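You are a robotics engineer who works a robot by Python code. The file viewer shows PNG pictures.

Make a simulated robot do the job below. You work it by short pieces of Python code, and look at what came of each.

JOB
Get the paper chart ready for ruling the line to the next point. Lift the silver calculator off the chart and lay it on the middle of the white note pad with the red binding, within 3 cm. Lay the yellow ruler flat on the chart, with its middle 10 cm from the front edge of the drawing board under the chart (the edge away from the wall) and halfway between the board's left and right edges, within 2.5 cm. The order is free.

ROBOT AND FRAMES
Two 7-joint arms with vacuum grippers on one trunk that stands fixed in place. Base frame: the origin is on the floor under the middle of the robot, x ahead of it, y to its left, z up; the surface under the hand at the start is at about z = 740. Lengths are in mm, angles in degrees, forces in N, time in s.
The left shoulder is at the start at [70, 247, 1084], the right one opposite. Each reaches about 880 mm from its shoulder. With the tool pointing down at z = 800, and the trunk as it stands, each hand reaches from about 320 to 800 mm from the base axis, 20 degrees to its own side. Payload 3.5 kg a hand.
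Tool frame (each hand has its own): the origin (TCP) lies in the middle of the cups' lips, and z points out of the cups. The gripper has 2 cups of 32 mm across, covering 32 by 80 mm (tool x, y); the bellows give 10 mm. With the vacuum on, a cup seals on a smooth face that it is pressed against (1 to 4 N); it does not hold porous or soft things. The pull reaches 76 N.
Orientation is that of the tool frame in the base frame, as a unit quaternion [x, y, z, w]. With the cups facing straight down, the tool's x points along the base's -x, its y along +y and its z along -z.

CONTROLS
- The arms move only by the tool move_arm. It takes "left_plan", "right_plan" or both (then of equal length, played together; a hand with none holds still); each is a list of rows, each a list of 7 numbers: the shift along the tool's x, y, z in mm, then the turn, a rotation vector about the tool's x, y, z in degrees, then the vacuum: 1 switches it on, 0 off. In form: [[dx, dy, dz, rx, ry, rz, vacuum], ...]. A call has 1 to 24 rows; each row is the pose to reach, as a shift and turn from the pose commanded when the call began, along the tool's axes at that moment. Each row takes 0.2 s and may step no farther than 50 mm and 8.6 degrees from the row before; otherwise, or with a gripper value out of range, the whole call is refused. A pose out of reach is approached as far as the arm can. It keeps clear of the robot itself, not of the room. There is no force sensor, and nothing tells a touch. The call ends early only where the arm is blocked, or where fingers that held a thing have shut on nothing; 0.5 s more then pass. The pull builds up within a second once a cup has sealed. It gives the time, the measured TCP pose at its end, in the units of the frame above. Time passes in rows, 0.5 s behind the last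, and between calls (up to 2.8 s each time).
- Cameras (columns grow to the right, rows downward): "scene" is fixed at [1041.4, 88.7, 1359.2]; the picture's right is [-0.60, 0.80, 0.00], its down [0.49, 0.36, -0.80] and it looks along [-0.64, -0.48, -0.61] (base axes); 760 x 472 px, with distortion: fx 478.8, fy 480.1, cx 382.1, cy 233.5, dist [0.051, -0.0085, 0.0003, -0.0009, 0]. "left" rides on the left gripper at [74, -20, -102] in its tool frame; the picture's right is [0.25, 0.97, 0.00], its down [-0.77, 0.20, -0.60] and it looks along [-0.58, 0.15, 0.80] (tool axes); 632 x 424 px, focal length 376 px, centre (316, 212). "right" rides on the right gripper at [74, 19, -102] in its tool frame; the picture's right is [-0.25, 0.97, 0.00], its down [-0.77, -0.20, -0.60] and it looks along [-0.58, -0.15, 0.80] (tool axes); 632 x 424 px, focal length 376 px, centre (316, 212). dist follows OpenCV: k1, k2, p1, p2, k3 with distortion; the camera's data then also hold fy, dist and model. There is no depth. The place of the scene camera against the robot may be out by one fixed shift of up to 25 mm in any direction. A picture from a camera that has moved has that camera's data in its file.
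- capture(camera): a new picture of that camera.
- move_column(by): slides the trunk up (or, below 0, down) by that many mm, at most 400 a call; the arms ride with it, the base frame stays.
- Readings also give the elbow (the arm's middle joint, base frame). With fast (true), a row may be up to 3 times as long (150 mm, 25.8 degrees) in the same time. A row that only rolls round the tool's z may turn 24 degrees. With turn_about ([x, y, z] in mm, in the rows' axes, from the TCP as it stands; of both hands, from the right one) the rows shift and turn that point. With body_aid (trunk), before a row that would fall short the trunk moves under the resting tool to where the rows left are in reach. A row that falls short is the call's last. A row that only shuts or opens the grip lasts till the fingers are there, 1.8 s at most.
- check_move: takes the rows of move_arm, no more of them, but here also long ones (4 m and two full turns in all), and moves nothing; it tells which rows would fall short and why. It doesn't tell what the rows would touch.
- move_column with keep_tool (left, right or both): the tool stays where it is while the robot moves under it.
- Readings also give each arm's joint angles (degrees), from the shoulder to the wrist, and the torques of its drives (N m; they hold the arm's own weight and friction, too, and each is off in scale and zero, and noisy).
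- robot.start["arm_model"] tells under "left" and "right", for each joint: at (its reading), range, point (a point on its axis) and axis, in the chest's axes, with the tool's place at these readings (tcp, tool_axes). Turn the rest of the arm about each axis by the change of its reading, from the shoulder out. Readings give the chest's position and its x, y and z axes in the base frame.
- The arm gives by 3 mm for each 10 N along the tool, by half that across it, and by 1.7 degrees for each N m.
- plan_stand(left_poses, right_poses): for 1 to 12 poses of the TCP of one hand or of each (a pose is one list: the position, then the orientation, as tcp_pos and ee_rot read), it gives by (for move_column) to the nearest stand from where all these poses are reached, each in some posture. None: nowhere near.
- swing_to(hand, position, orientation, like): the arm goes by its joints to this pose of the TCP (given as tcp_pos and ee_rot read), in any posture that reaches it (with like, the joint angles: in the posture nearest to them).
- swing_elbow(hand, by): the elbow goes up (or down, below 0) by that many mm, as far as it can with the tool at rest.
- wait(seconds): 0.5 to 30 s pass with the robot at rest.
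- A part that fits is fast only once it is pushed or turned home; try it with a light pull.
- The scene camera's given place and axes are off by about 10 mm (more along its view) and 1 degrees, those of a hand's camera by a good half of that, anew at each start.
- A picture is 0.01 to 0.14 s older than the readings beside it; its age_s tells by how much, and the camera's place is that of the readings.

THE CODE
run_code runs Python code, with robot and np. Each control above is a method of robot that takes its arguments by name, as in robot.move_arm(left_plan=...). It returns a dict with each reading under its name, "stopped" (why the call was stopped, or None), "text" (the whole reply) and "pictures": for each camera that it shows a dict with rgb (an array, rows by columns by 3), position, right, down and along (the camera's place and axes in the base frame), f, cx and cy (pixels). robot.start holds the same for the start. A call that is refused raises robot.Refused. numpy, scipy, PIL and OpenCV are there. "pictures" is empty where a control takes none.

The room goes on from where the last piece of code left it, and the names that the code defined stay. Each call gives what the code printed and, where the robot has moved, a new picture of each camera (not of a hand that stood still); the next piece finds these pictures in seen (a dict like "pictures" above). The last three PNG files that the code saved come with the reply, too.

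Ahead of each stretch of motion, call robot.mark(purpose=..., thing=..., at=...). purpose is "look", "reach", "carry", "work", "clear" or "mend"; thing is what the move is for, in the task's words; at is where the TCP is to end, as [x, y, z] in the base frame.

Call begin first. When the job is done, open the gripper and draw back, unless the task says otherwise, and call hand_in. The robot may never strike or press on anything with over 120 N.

Request:
begin()

```text
The code runs in /workdir/runs/start0.
t: 0.0
left_tcp_pos: [457.1, -49.1, 981.2]
left_ee_rot: [0.0, 1.0, 0.0, 0.0]
left_joint angles: [135.7, -4.9, 61.4, 96.0, 51.8, -41.9, 13.6]
left_joint torques: [15.74, 5.53, 5.2, -4.13, -0.07, -0.18, -0.04]
left_elbow: [329.9, 188.5, 1324.0]
right_tcp_pos: [321.8, -427.4, 957.5]
right_ee_rot: [0.001, 1.0, 0.0, 0.0]
right_joint angles: [167.1, 6.6, -36.4, 136.1, -2.8, -29.6, -35.4]
right_joint torques: [8.7, -6.0, -0.64, -3.67, 0.1, -0.15, -0.2]
right_elbow: [173.7, -307.3, 1420.8]
trunk travel left (down, up): [-580.0, 260.0]
chest position: [-0.5, -1.2, 1083.2]
chest axes: [[1.0, 0.0002, -0.0001], [-0.0002, 1.0, 0.0002], [0.0001, -0.0002, 1.0]]
at 0 s; pictures: scene, right, left
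```

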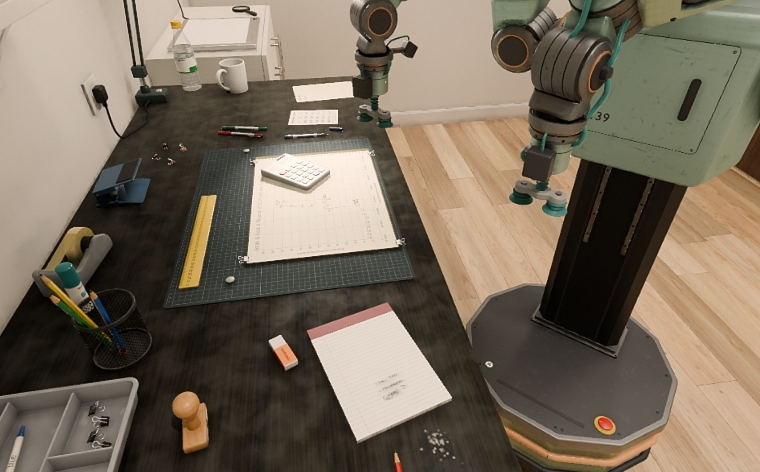

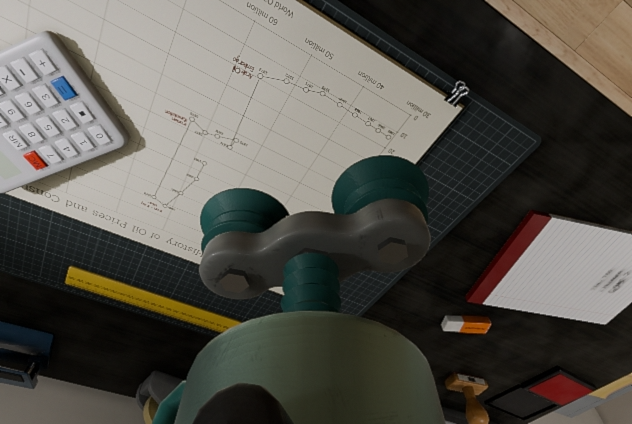

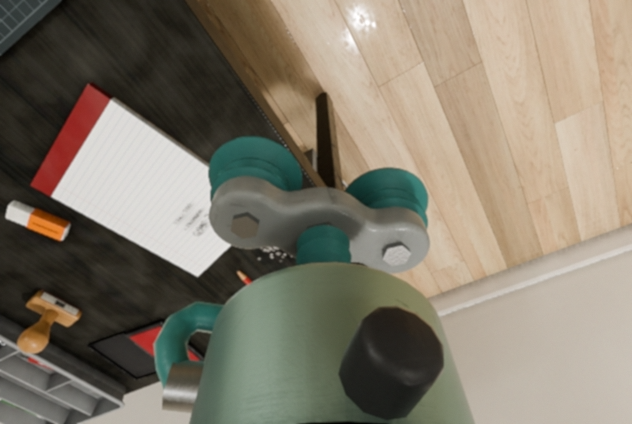

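```python
import cv2, json
from PIL import Image
print(robot.start.keys())
print(robot.start['text'])
P0=robot.start['pictures']
for k,v in P0.items():
    print(k,{a:(b if a!='rgb' else b.shape) for a,b in v.items()})
print(robot.start['arm_model'])
def up(img,name,box=None,s=3):
    if box: img=img[box[1]:box[3],box[0]:box[2]]
    Image.fromarray(cv2.resize(img,None,fx=s,fy=s,interpolation=cv2.INTER_CUBIC)).save(name)
up(P0['scene']['rgb'],'s.png',None,2)
up(P0['right']['rgb'],'r.png',None,2.5)
up(P0['left']['rgb'],'l.png',None,2.5)
```

```text
dict_keys(['stopped', 'text', 't', 'left_tcp_pos', 'left_ee_rot', 'left_joint angles', 'left_joint torques', 'left_elbow', 'right_tcp_pos', 'right_ee_rot', 'right_joint angles', 'right_joint torques', 'right_elbow', 'trunk travel left (down, up)', 'chest position', 'chest axes', 'pictures', 'arm_model'])
t: 0.0
left_tcp_pos: [457.1, -49.1, 981.2]
left_ee_rot: [0.0, 1.0, 0.0, 0.0]
left_joint angles: [135.7, -4.9, 61.4, 96.0, 51.8, -41.9, 13.6]
left_joint torques: [15.74, 5.53, 5.2, -4.13, -0.07, -0.18, -0.04]
left_elbow: [329.9, 188.5, 1324.0]
right_tcp_pos: [321.8, -427.4, 957.5]
right_ee_rot: [0.001, 1.0, 0.0, 0.0]
right_joint angles: [167.1, 6.6, -36.4, 136.1, -2.8, -29.6, -35.4]
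right_joint torques: [8.7, -6.0, -0.64, -3.67, 0.1, -0.15, -0.2]
right_elbow: [173.7, -307.3, 1420.8]
trunk travel left (down, up): [-580.0, 260.0]
chest position: [-0.5, -1.2, 1083.2]
chest axes: [[1.0, 0.0002, -0.0001], [-0.0002, 1.0, 0.0002], [0.0001, -0.0002, 1.0]]
scene {'position': array([1041.4,   88.7, 1359.2]), 'right': array([-0.5988,  0.8009,  0.    ]), 'down': array([ 0.4856,  0.3631, -0.7952]), 'along': array([-0.6369, -0.4762, -0.6063]), 'f': 478.8, 'cx': 382.1, 'cy': 233.5, 'fy': 480.1, 'dist': array([ 0.051 , -0.0085,  0.0003, -0.0009,  0.    ]), 'model': 'radial', 'age_s': 0.026, 'rgb': (472, 760, 3)}
right {'position': array([ 249. , -408.3, 1061.2]), 'right': array([2.526e-01, 9.676e-01, 6.000e-04]), 'down': array([ 0.7717, -0.2018,  0.6032]), 'along': array([ 0.5837, -0.152 , -0.7976]), 'f': 376.5, 'cx': 316.0, 'cy': 212.0, 'age_s': 0.021, 'rgb': (424, 632, 3)}
left {'position': array([ 382.8,  -68.9, 1082. ]), 'right': array([-2.535e-01,  9.674e-01, -1.000e-04]), 'down': array([0.7705, 0.202 , 0.6045]), 'along': array([ 0.5848,  0.1531, -0.7966]), 'f': 376.5, 'cx': 316.0, 'cy': 212.0, 'age_s': 0.034, 'rgb': (424, 632, 3)}
{'left': {'at': [135.66, -4.85, 61.4, 95.98, 51.84, -41.92, 13.61], 'range': [[-66.0, 170.0], [-23.0, 147.0], [-147.0, 147.0], [2.0, 144.0], [-84.0, 84.0], [-115.0, 115.0], [-172.0, 172.0]], 'point': [[69.9, 174.4, 0.1], [69.9, 246.9, 0.0], [144.5, 237.8, 76.4], [327.7, 189.5, 242.6], [405.5, -36.5, 145.7], [456.0, -48.7, 87.9], [456.0, -48.7, 32.9]], 'axis': [[0.0, -1.0, 0.0002], [-0.7153, 0.0001, 0.6989], [-0.6964, 0.0845, -0.7127], [0.6563, 0.477, -0.5847], [0.7228, -0.1752, 0.6684], [-0.2354, -0.9719, -0.0002], [-0.0005, -0.0001, 1.0]], 'slides': [False, False, False, False, False, False, False], 'tcp': [456.1, -48.7, -102.1], 'tool_axes':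 [[-1.0, 0.0001, -0.0005], [0.0001, 1.0, 0.0001], [0.0005, 0.0001, -1.0]]}, 'right': {'at': [167.11, 6.58, -36.38, 136.13, -2.8, -29.6, -35.42], 'range': [[-66.0, 170.0], [-23.0, 147.0], [-147.0, 147.0], [2.0, 144.0], [-84.0, 84.0], [-115.0, 115.0], [-172.0, 172.0]], 'point': [[69.9, -174.0, 0.1], [69.9, -246.5, 0.1], [93.6, -258.8, 103.9], [172.9, -305.7, 338.4], [290.6, -404.8, 131.4], [321.9, -427.1, 63.9], [321.9, -427.1, 8.9]], 'axis': [[0.0, -1.0, 0.0002], [0.9748, 0.0, -0.2229], [0.2215, -0.1144, 0.9684], [0.5987, 0.7998, -0.0424], [-0.7084, 0.5041, -0.494], [-0.5798, -0.8148, 0.0], [0.0001, -0.0001, -1.0]], 'slides': [False, False, False, False, False, False, False], 'tcp': [321.9, -427.1, -126.1], 'tool_axes': [[-1.0, 0.0002, -0.0001], [0.0002, 1.0, -0.0001], [0.0001, -0.0001, -1.0]]}}
at 0 s; pictures: s.png, r.png, l.png
```

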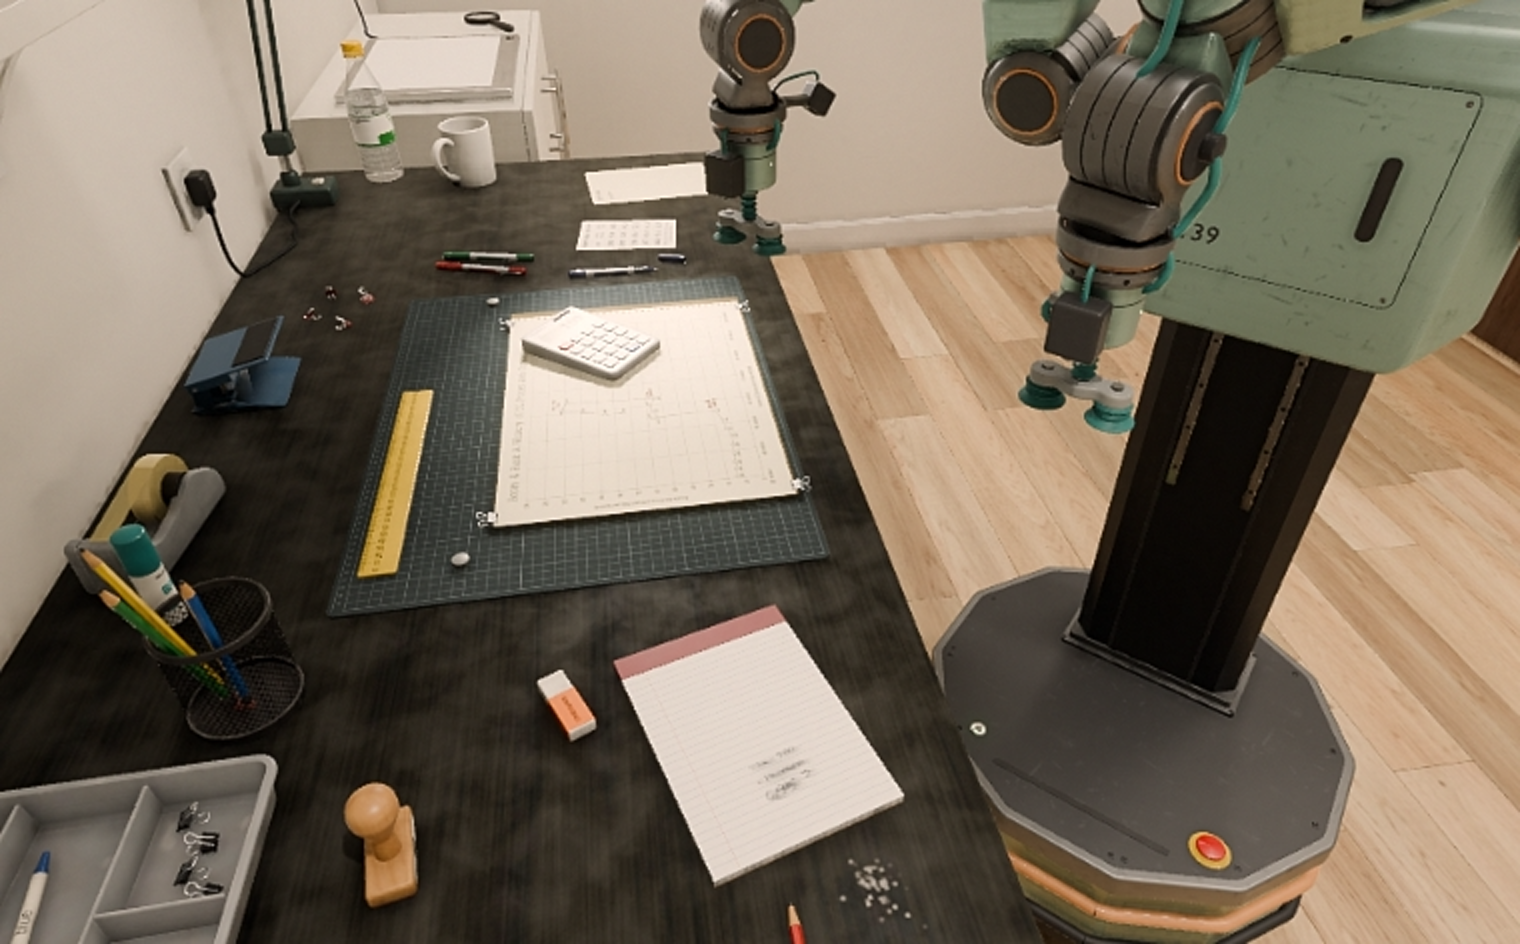

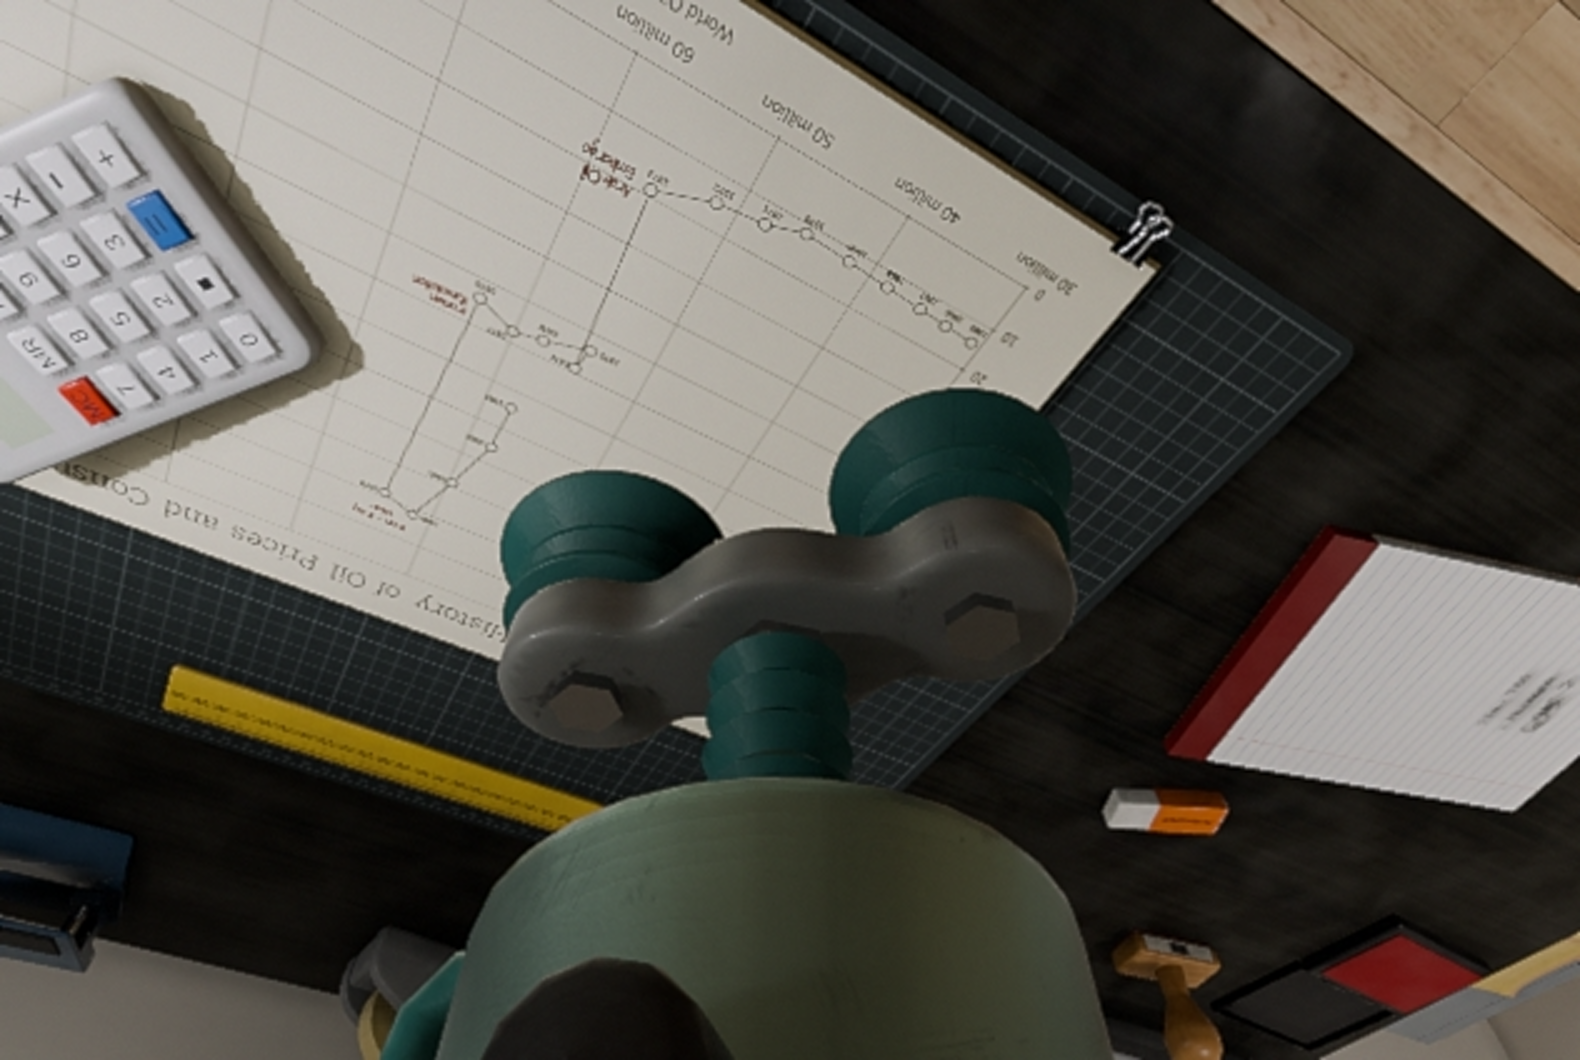

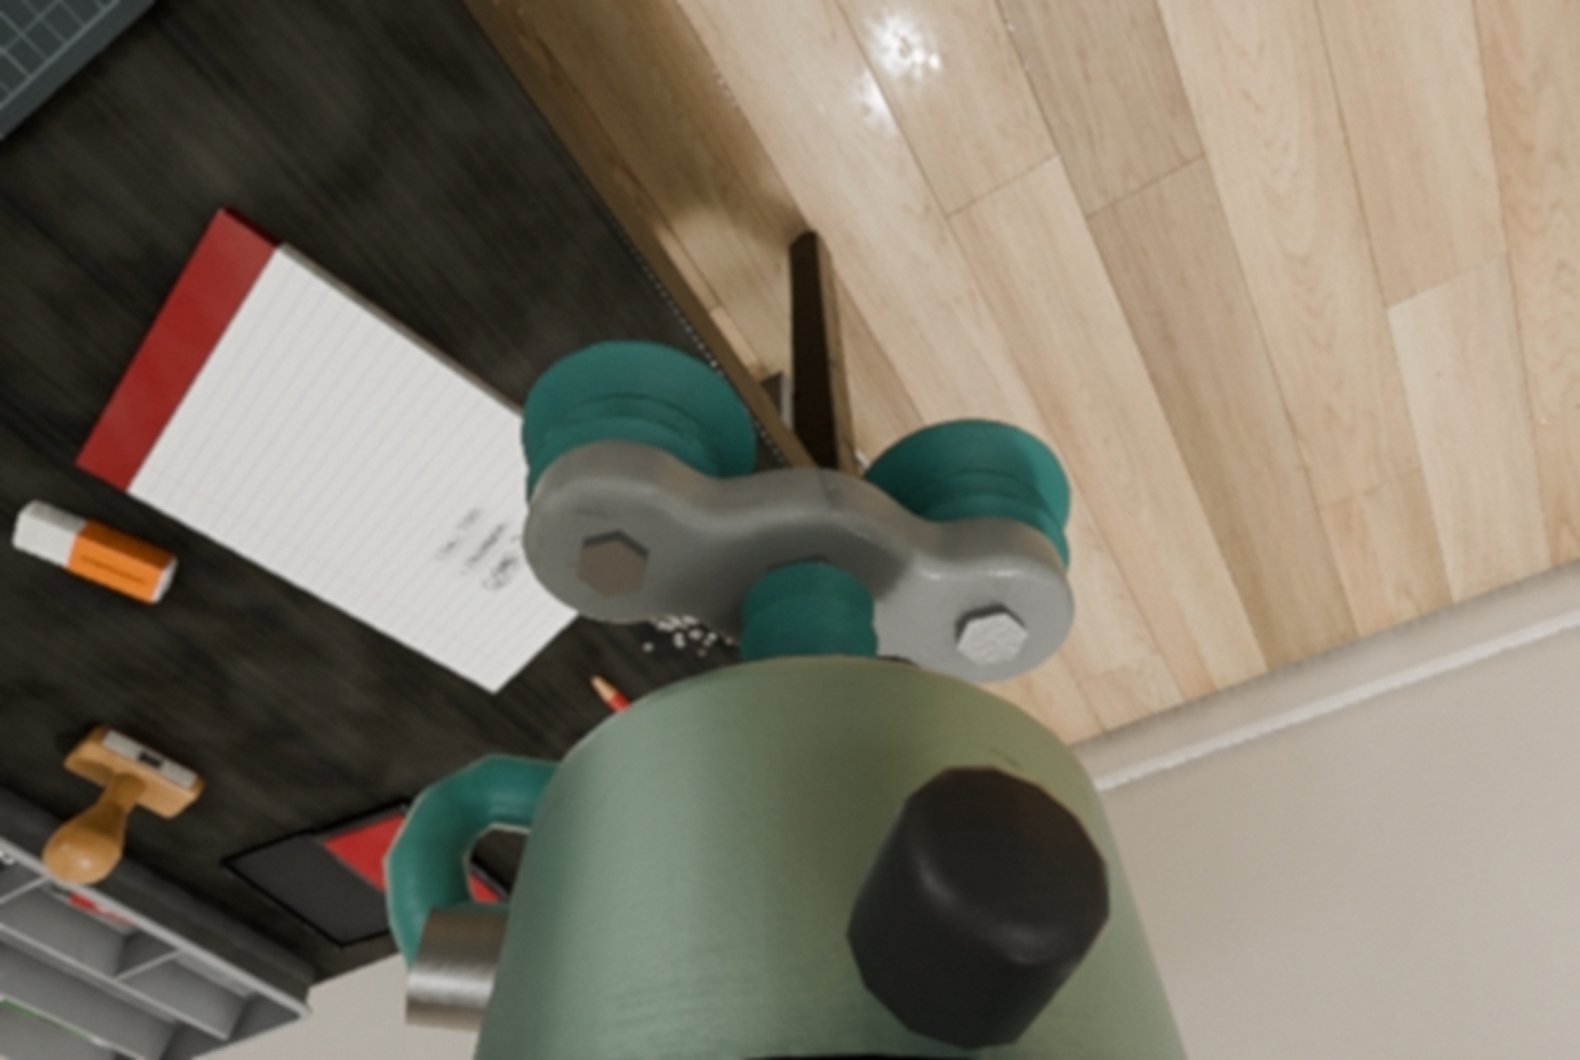

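```python
up(P0['scene']['rgb'],'s1.png',(235,135,415,215),8)
up(P0['scene']['rgb'],'s2.png',(160,180,420,310),6)
up(P0['scene']['rgb'],'s3.png',(255,290,470,455),6)
```

```text
at 0 s; pictures: s1.png, s2.png, s3.png
```

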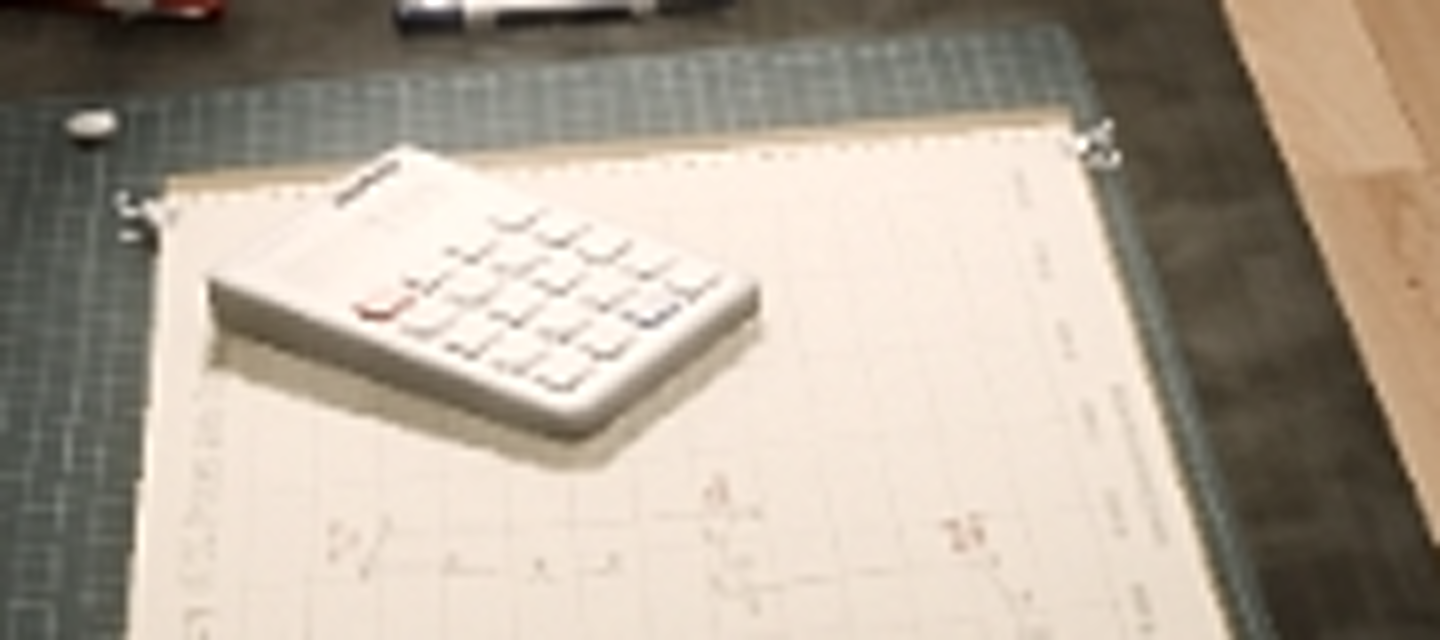

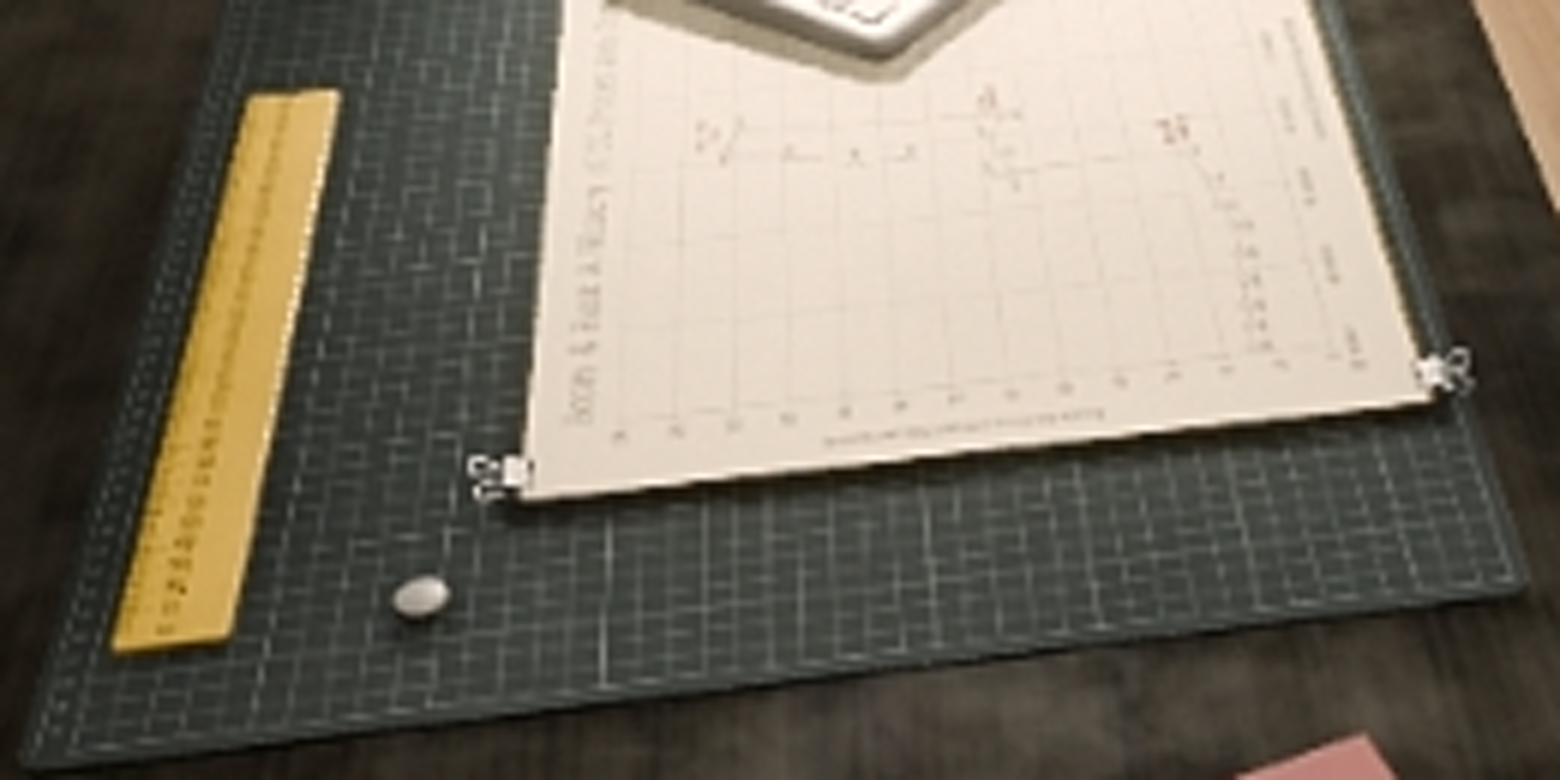

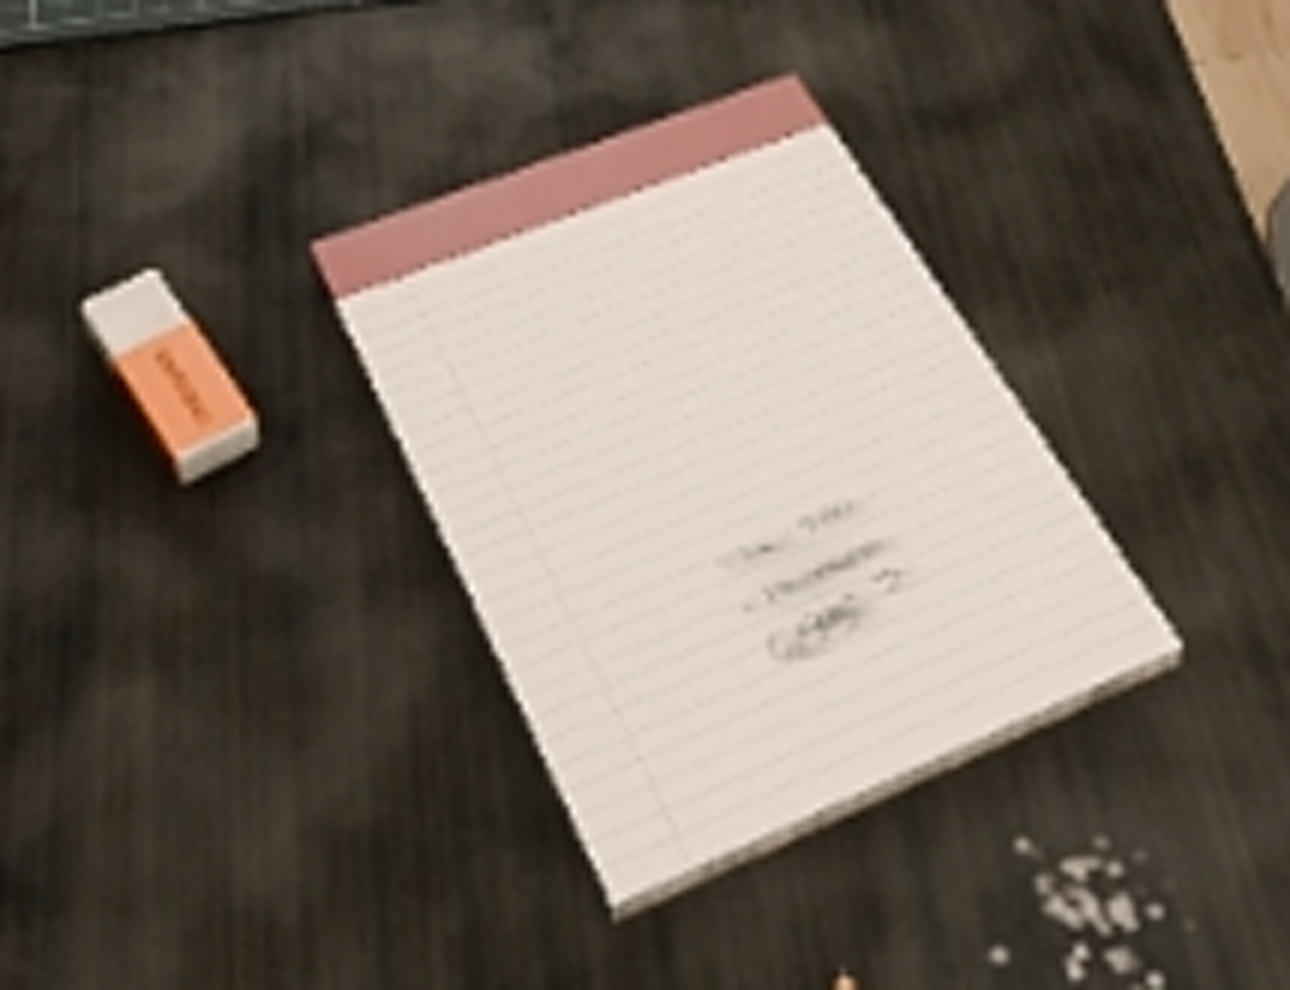

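```python
from scipy.spatial.transform import Rotation as R
from scipy.optimize import least_squares
np.set_printoptions(precision=1,suppress=True,linewidth=150)
def ray(c,uv):
    fy=c.get('fy',c['f'])
    if 'dist' in c:
        K=np.array([[c['f'],0,c['cx']],[0,fy,c['cy']],[0,0,1]])
        x,y=cv2.undistortPoints(np.array([[uv]],float),K,np.array(c['dist'])).ravel()
    else:
        x=(uv[0]-c['cx'])/c['f']; y=(uv[1]-c['cy'])/fy
    d=x*c['right']+y*c['down']+c['along']
    return np.array(c['position'],float),d/np.linalg.norm(d)
def onz(c,uv,z):
    o,d=ray(c,uv); return o+d*(z-o[2])/d[2]
def proj(c,p):
    q=np.asarray(p,float)-c['position']; z=q@c['along']; x=q@c['right']/z; y=q@c['down']/z
    if 'dist' in c:
        k1,k2,p1,p2,k3=c['dist']; r2=x*x+y*y; k=1+k1*r2+k2*r2*r2+k3*r2**3
        x,y=x*k+2*p1*x*y+p2*(r2+2*x*x), y*k+p1*(r2+2*y*y)+2*p2*x*y
    return np.stack([c['cx']+c['f']*x,c['cy']+c.get('fy',c['f'])*y],-1)
def tri(obs):
    A=np.zeros((3,3));b=np.zeros(3)
    rs=[ray(c,uv) for c,uv in obs]
    for o,d in rs:
        M=np.eye(3)-np.outer(d,d);A+=M;b+=M@o
    p=np.linalg.solve(A,b)
    return p,[round(float(np.linalg.norm(np.cross(p-o,d))),1) for o,d in rs]
S,Rr,L=P0['scene'],P0['right'],P0['left']
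s1=lambda x,y:(235+x/8,135+y/8); s2=lambda x,y:(160+x/6,180+y/6); s3=lambda x,y:(255+x/6,290+y/6)
h=lambda x,y:(x/2.5,y/2.5)
pts={
'padTL':dict(S=s3(310,243),R=h(1167,750),L=h(77,463)),
'padTR':dict(S=s3(795,72),R=h(1331,530),L=h(222,210)),
'padWL':dict(S=s3(337,302),R=h(1207,760),L=h(128,490)),
'padWR':dict(S=s3(829,124),R=h(1378,543),L=h(280,247)),
'padBL':dict(S=s3(615,906),R=h(1516,811),L=h(495,692)),
'padBR':dict(S=s3(1183,645)),
'matFL':dict(S=s2(1530,592),R=h(1357,348)),
'brdFL':dict(S=s2(1432,398),R=h(1160,267)),
'brdBL':dict(S=s2(522,498)),
'brdFR':dict(S=s1(1070,107)),
'brdBR':dict(S=s1(165,180)),
'rulRF':dict(S=s2(341,90),R=h(175,664)),
'rulRB':dict(S=s2(248,96),R=h(162,708)),
'rulLF':dict(S=s2(232,638)),
'rulLB':dict(S=s2(112,648)),
'red':dict(S=s1(385,303),R=h(88,402)),
'blue':dict(S=s1(650,312),R=h(157,222)),
}
C=dict(S=S,R=Rr,L=L)
for k,v in pts.items():
    print(k,{a:onz(C[a],b,745) for a,b in v.items()})
    if len(v)>1: print('    tri',tri([(C[a],b) for a,b in v.items()]))
    if len(v)>2: print('    triRL',tri([(C[a],v[a]) for a in 'RL']))
```

```text
padTL {'S': array([ 684.6, -335.1,  745. ]), 'R': array([ 665.8, -317.5,  745. ]), 'L': array([ 672.6, -307.4,  745. ])}
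    tri (array([ 681.7, -321.5,  738.5]), [15.3, 8.1, 7.8])
    triRL (array([ 681.1, -314.5,  734.2]), [0.6, 0.6])
padTR {'S': array([ 551.1, -265.9,  745. ]), 'R': array([ 538.1, -248. ,  745. ]), 'L': array([ 542.8, -236.8,  745. ])}
    tri (array([ 547.4, -250.8,  740. ]), [16.3, 7.0, 10.3])
    triRL (array([ 548.1, -242.4,  733.9]), [0.1, 0.1])
padWL {'S': array([ 695.3, -314.6,  745. ]), 'R': array([ 679.2, -297.7,  745. ]), 'L': array([ 682.1, -288.5,  745. ])}
    tri (array([ 692.1, -301.6,  739.3]), [14.6, 7.2, 7.8])
    triRL (array([ 690.5, -294.6,  736.2]), [0.4, 0.4])
padWR {'S': array([ 562. , -245.6,  745. ]), 'R': array([ 550.5, -228.1,  745. ]), 'L': array([ 551.8, -217.6,  745. ])}
    tri (array([ 557.7, -231. ,  740.5]), [15.9, 6.2, 10.4])
    triRL (array([ 557.9, -222.6,  735.5]), [1.3, 1.3])
padBL {'S': array([ 782.8, -145.8,  745. ]), 'R': array([ 766. , -134.6,  745. ]), 'L': array([ 770.6, -125. ,  745. ])}
    tri (array([ 778.6, -134. ,  740.4]), [13.2, 5.5, 8.1])
    triRL (array([ 781.2, -126.6,  735.7]), [0.0, 0.0])
padBR {'S': array([649.3, -77.1, 745. ])}
matFL {'S': array([ 471.1, -260.4,  745. ]), 'R': array([ 452. , -245.7,  745. ])}
    tri (array([ 460.5, -253.5,  741.2]), [11.4, 11.4])
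brdFL {'S': array([ 410.5, -340.7,  745. ]), 'R': array([ 402. , -315.1,  745. ])}
    tri (array([ 407.5, -327. ,  748.8]), [13.0, 13.0])
brdBL {'S': array([ 629.6, -548. ,  745. ])}
brdFR {'S': array([ 109.6, -653.8,  745. ])}
brdBR {'S': array([ 331.4, -861. ,  745. ])}
rulRF {'S': array([ 509.3, -793.3,  745. ]), 'R': array([ 483.7, -769.3,  745. ])}
    tri (array([ 501.1, -799.9,  729.8]), [8.8, 8.8])
rulRB {'S': array([ 533.6, -818.3,  745. ]), 'R': array([ 508.4, -794.7,  745. ])}
    tri (array([ 526.3, -825.1,  730.6]), [8.1, 8.1])
rulLF {'S': array([ 725.4, -567.8,  745. ])}
rulLB {'S': array([ 749.5, -593.1,  745. ])}
red {'S': array([ 344.1, -744.7,  745. ]), 'R': array([ 353.3, -712.3,  745. ])}
    tri (array([ 356. , -721.5,  749.9]), [10.1, 10.1])
blue {'S': array([ 298. , -674.4,  745. ]), 'R': array([ 300.2, -642.3,  745. ])}
    tri (array([ 304.4, -655.6,  746. ]), [11.7, 11.7])
at 0 s; pictures: none, as the robot has not moved
```

```python
def pose(rd,hand): return np.array(rd[hand+'_tcp_pos'],float),R.from_quat(rd[hand+'_ee_rot'])
def cupcirc(p,r,z=0,rad=16):
    t=np.linspace(0,2*np.pi,60)
    return [p+r.apply(np.c_[rad*np.cos(t),sy*24+rad*np.sin(t),0*t+z]) for sy in(-1,1)]
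def over(c,name,polys,box=None,s=3,pts=(),gain=1):
    img=c['rgb']
    if box is None: box=(0,0,img.shape[1],img.shape[0])
    im=cv2.resize(img[box[1]:box[3],box[0]:box[2]],None,fx=s,fy=s,interpolation=cv2.INTER_CUBIC).copy()
    if gain!=1: im=np.clip(im.astype(float)*gain,0,255).astype(np.uint8)
    for P in polys:
        uv=(proj(c,np.array(P))-box[:2])*s
        cv2.polylines(im,[np.round(uv*16).astype(np.int32)],True,(255,0,255),1,cv2.LINE_AA,4)
    for P in pts:
        uv=(proj(c,np.array(P))-box[:2])*s
        cv2.drawMarker(im,tuple(int(round(a)) for a in uv),(255,0,0),cv2.MARKER_CROSS,14,1)
    if name: Image.fromarray(im).save(name)
    return im
a=over(S,None,cupcirc(*pose(robot.start,'right')),(340,85,410,140),10)
b=over(S,None,cupcirc(*pose(robot.start,'left')),(503,170,573,225),10)
Image.fromarray(np.hstack([a,b])).save('a.png')
over(Rr,'b.png',cupcirc(*pose(robot.start,'right')),(180,120,450,320),5,gain=1.6)
over(L,'c.png',cupcirc(*pose(robot.start,'left')),(180,120,450,320),5)
```

```text
at 0 s; pictures: a.png, b.png, c.png
```

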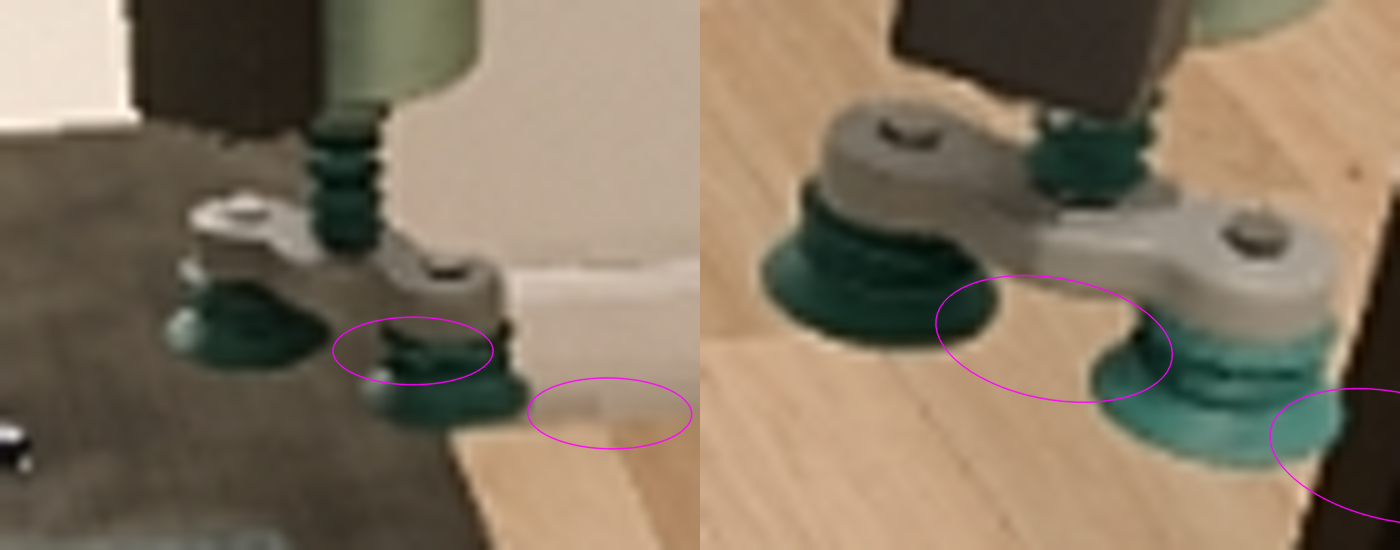

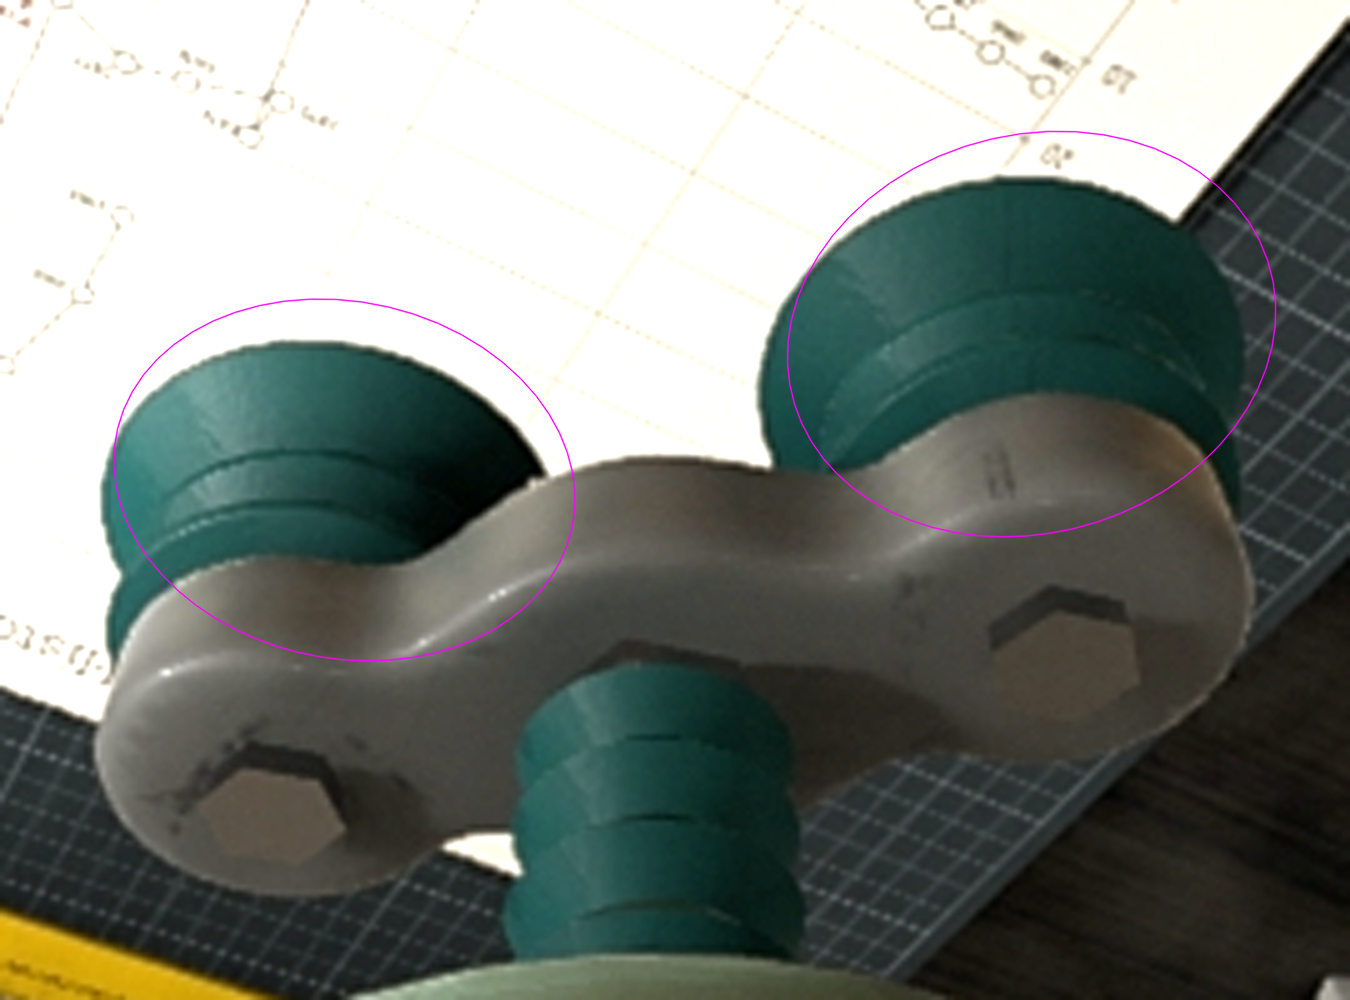

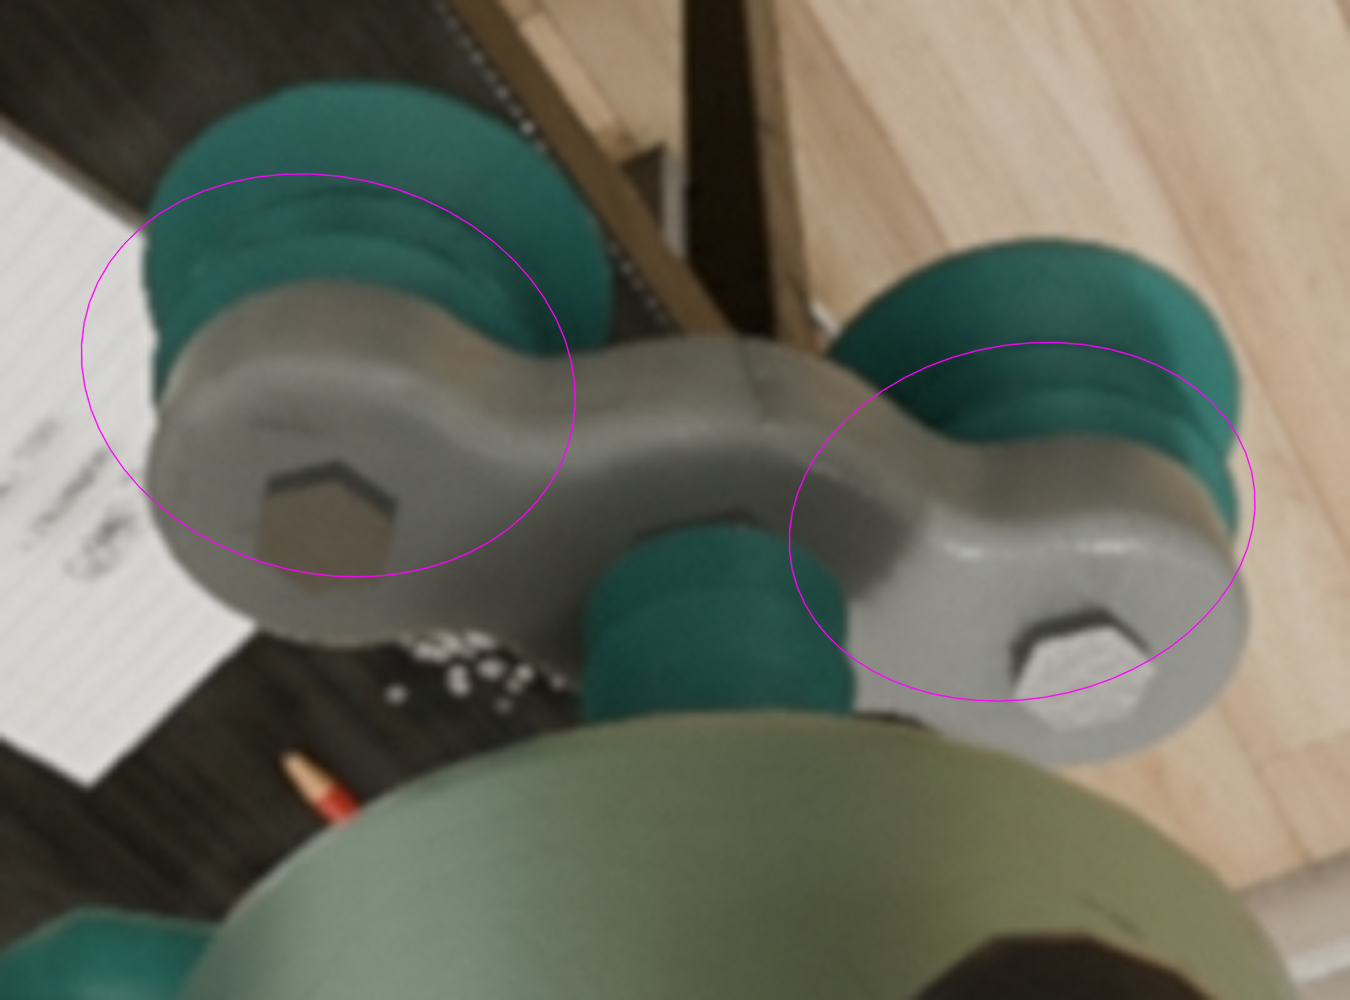

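```python
from scipy.ndimage import map_coordinates
def edgepts(c,center,angs,rr):
    img=c['rgb'].astype(float)
    f=img[...,0]/(img[...,1]+8)
    out=[]
    for a in np.radians(angs):
        r=np.arange(rr[0],rr[1],0.1)
        u=center[0]+r*np.cos(a); v=center[1]-r*np.sin(a)
        red=map_coordinates(img[...,0],[v-0.5,u-0.5],order=1)
        ff=map_coordinates(f,[v-0.5,u-0.5],order=1)
        i=np.argmax((ff>0.72)&(red>25))
        lo=red[max(i-25,0)];hi=red[min(i+25,len(r)-1)]
        j=max(i-25,0)+np.argmax(red[max(i-25,0):]>(lo+hi)/2)
        out.append((u[j],v[j]))
    return np.array(out)
b5=lambda x,y:(180+x/5,120+y/5)
ER=[edgepts(Rr,b5(325,515),np.arange(20,185,10),(25,60)),edgepts(Rr,b5(1000,380),np.arange(50,195,10),(25,60))]
ER[1]=np.vstack([ER[1],[b5(1243,345),b5(1232,290)]])
EL=[edgepts(L,b5(375,280),np.arange(0,180,10),(25,60)),edgepts(L,b5(1025,415),np.arange(0,160,10),(25,60))]
for c,E,n in((Rr,ER,'b.png'),(L,EL,'c.png')):
    im=over(c,None,[],(180,120,450,320),5)
    for e in np.vstack(E): cv2.circle(im,(int((e[0]-180)*5),int((e[1]-120)*5)),3,(255,0,0),-1)
    Image.fromarray(im).save(n)
```

```text
at 0 s; pictures: b.png, c.png
```

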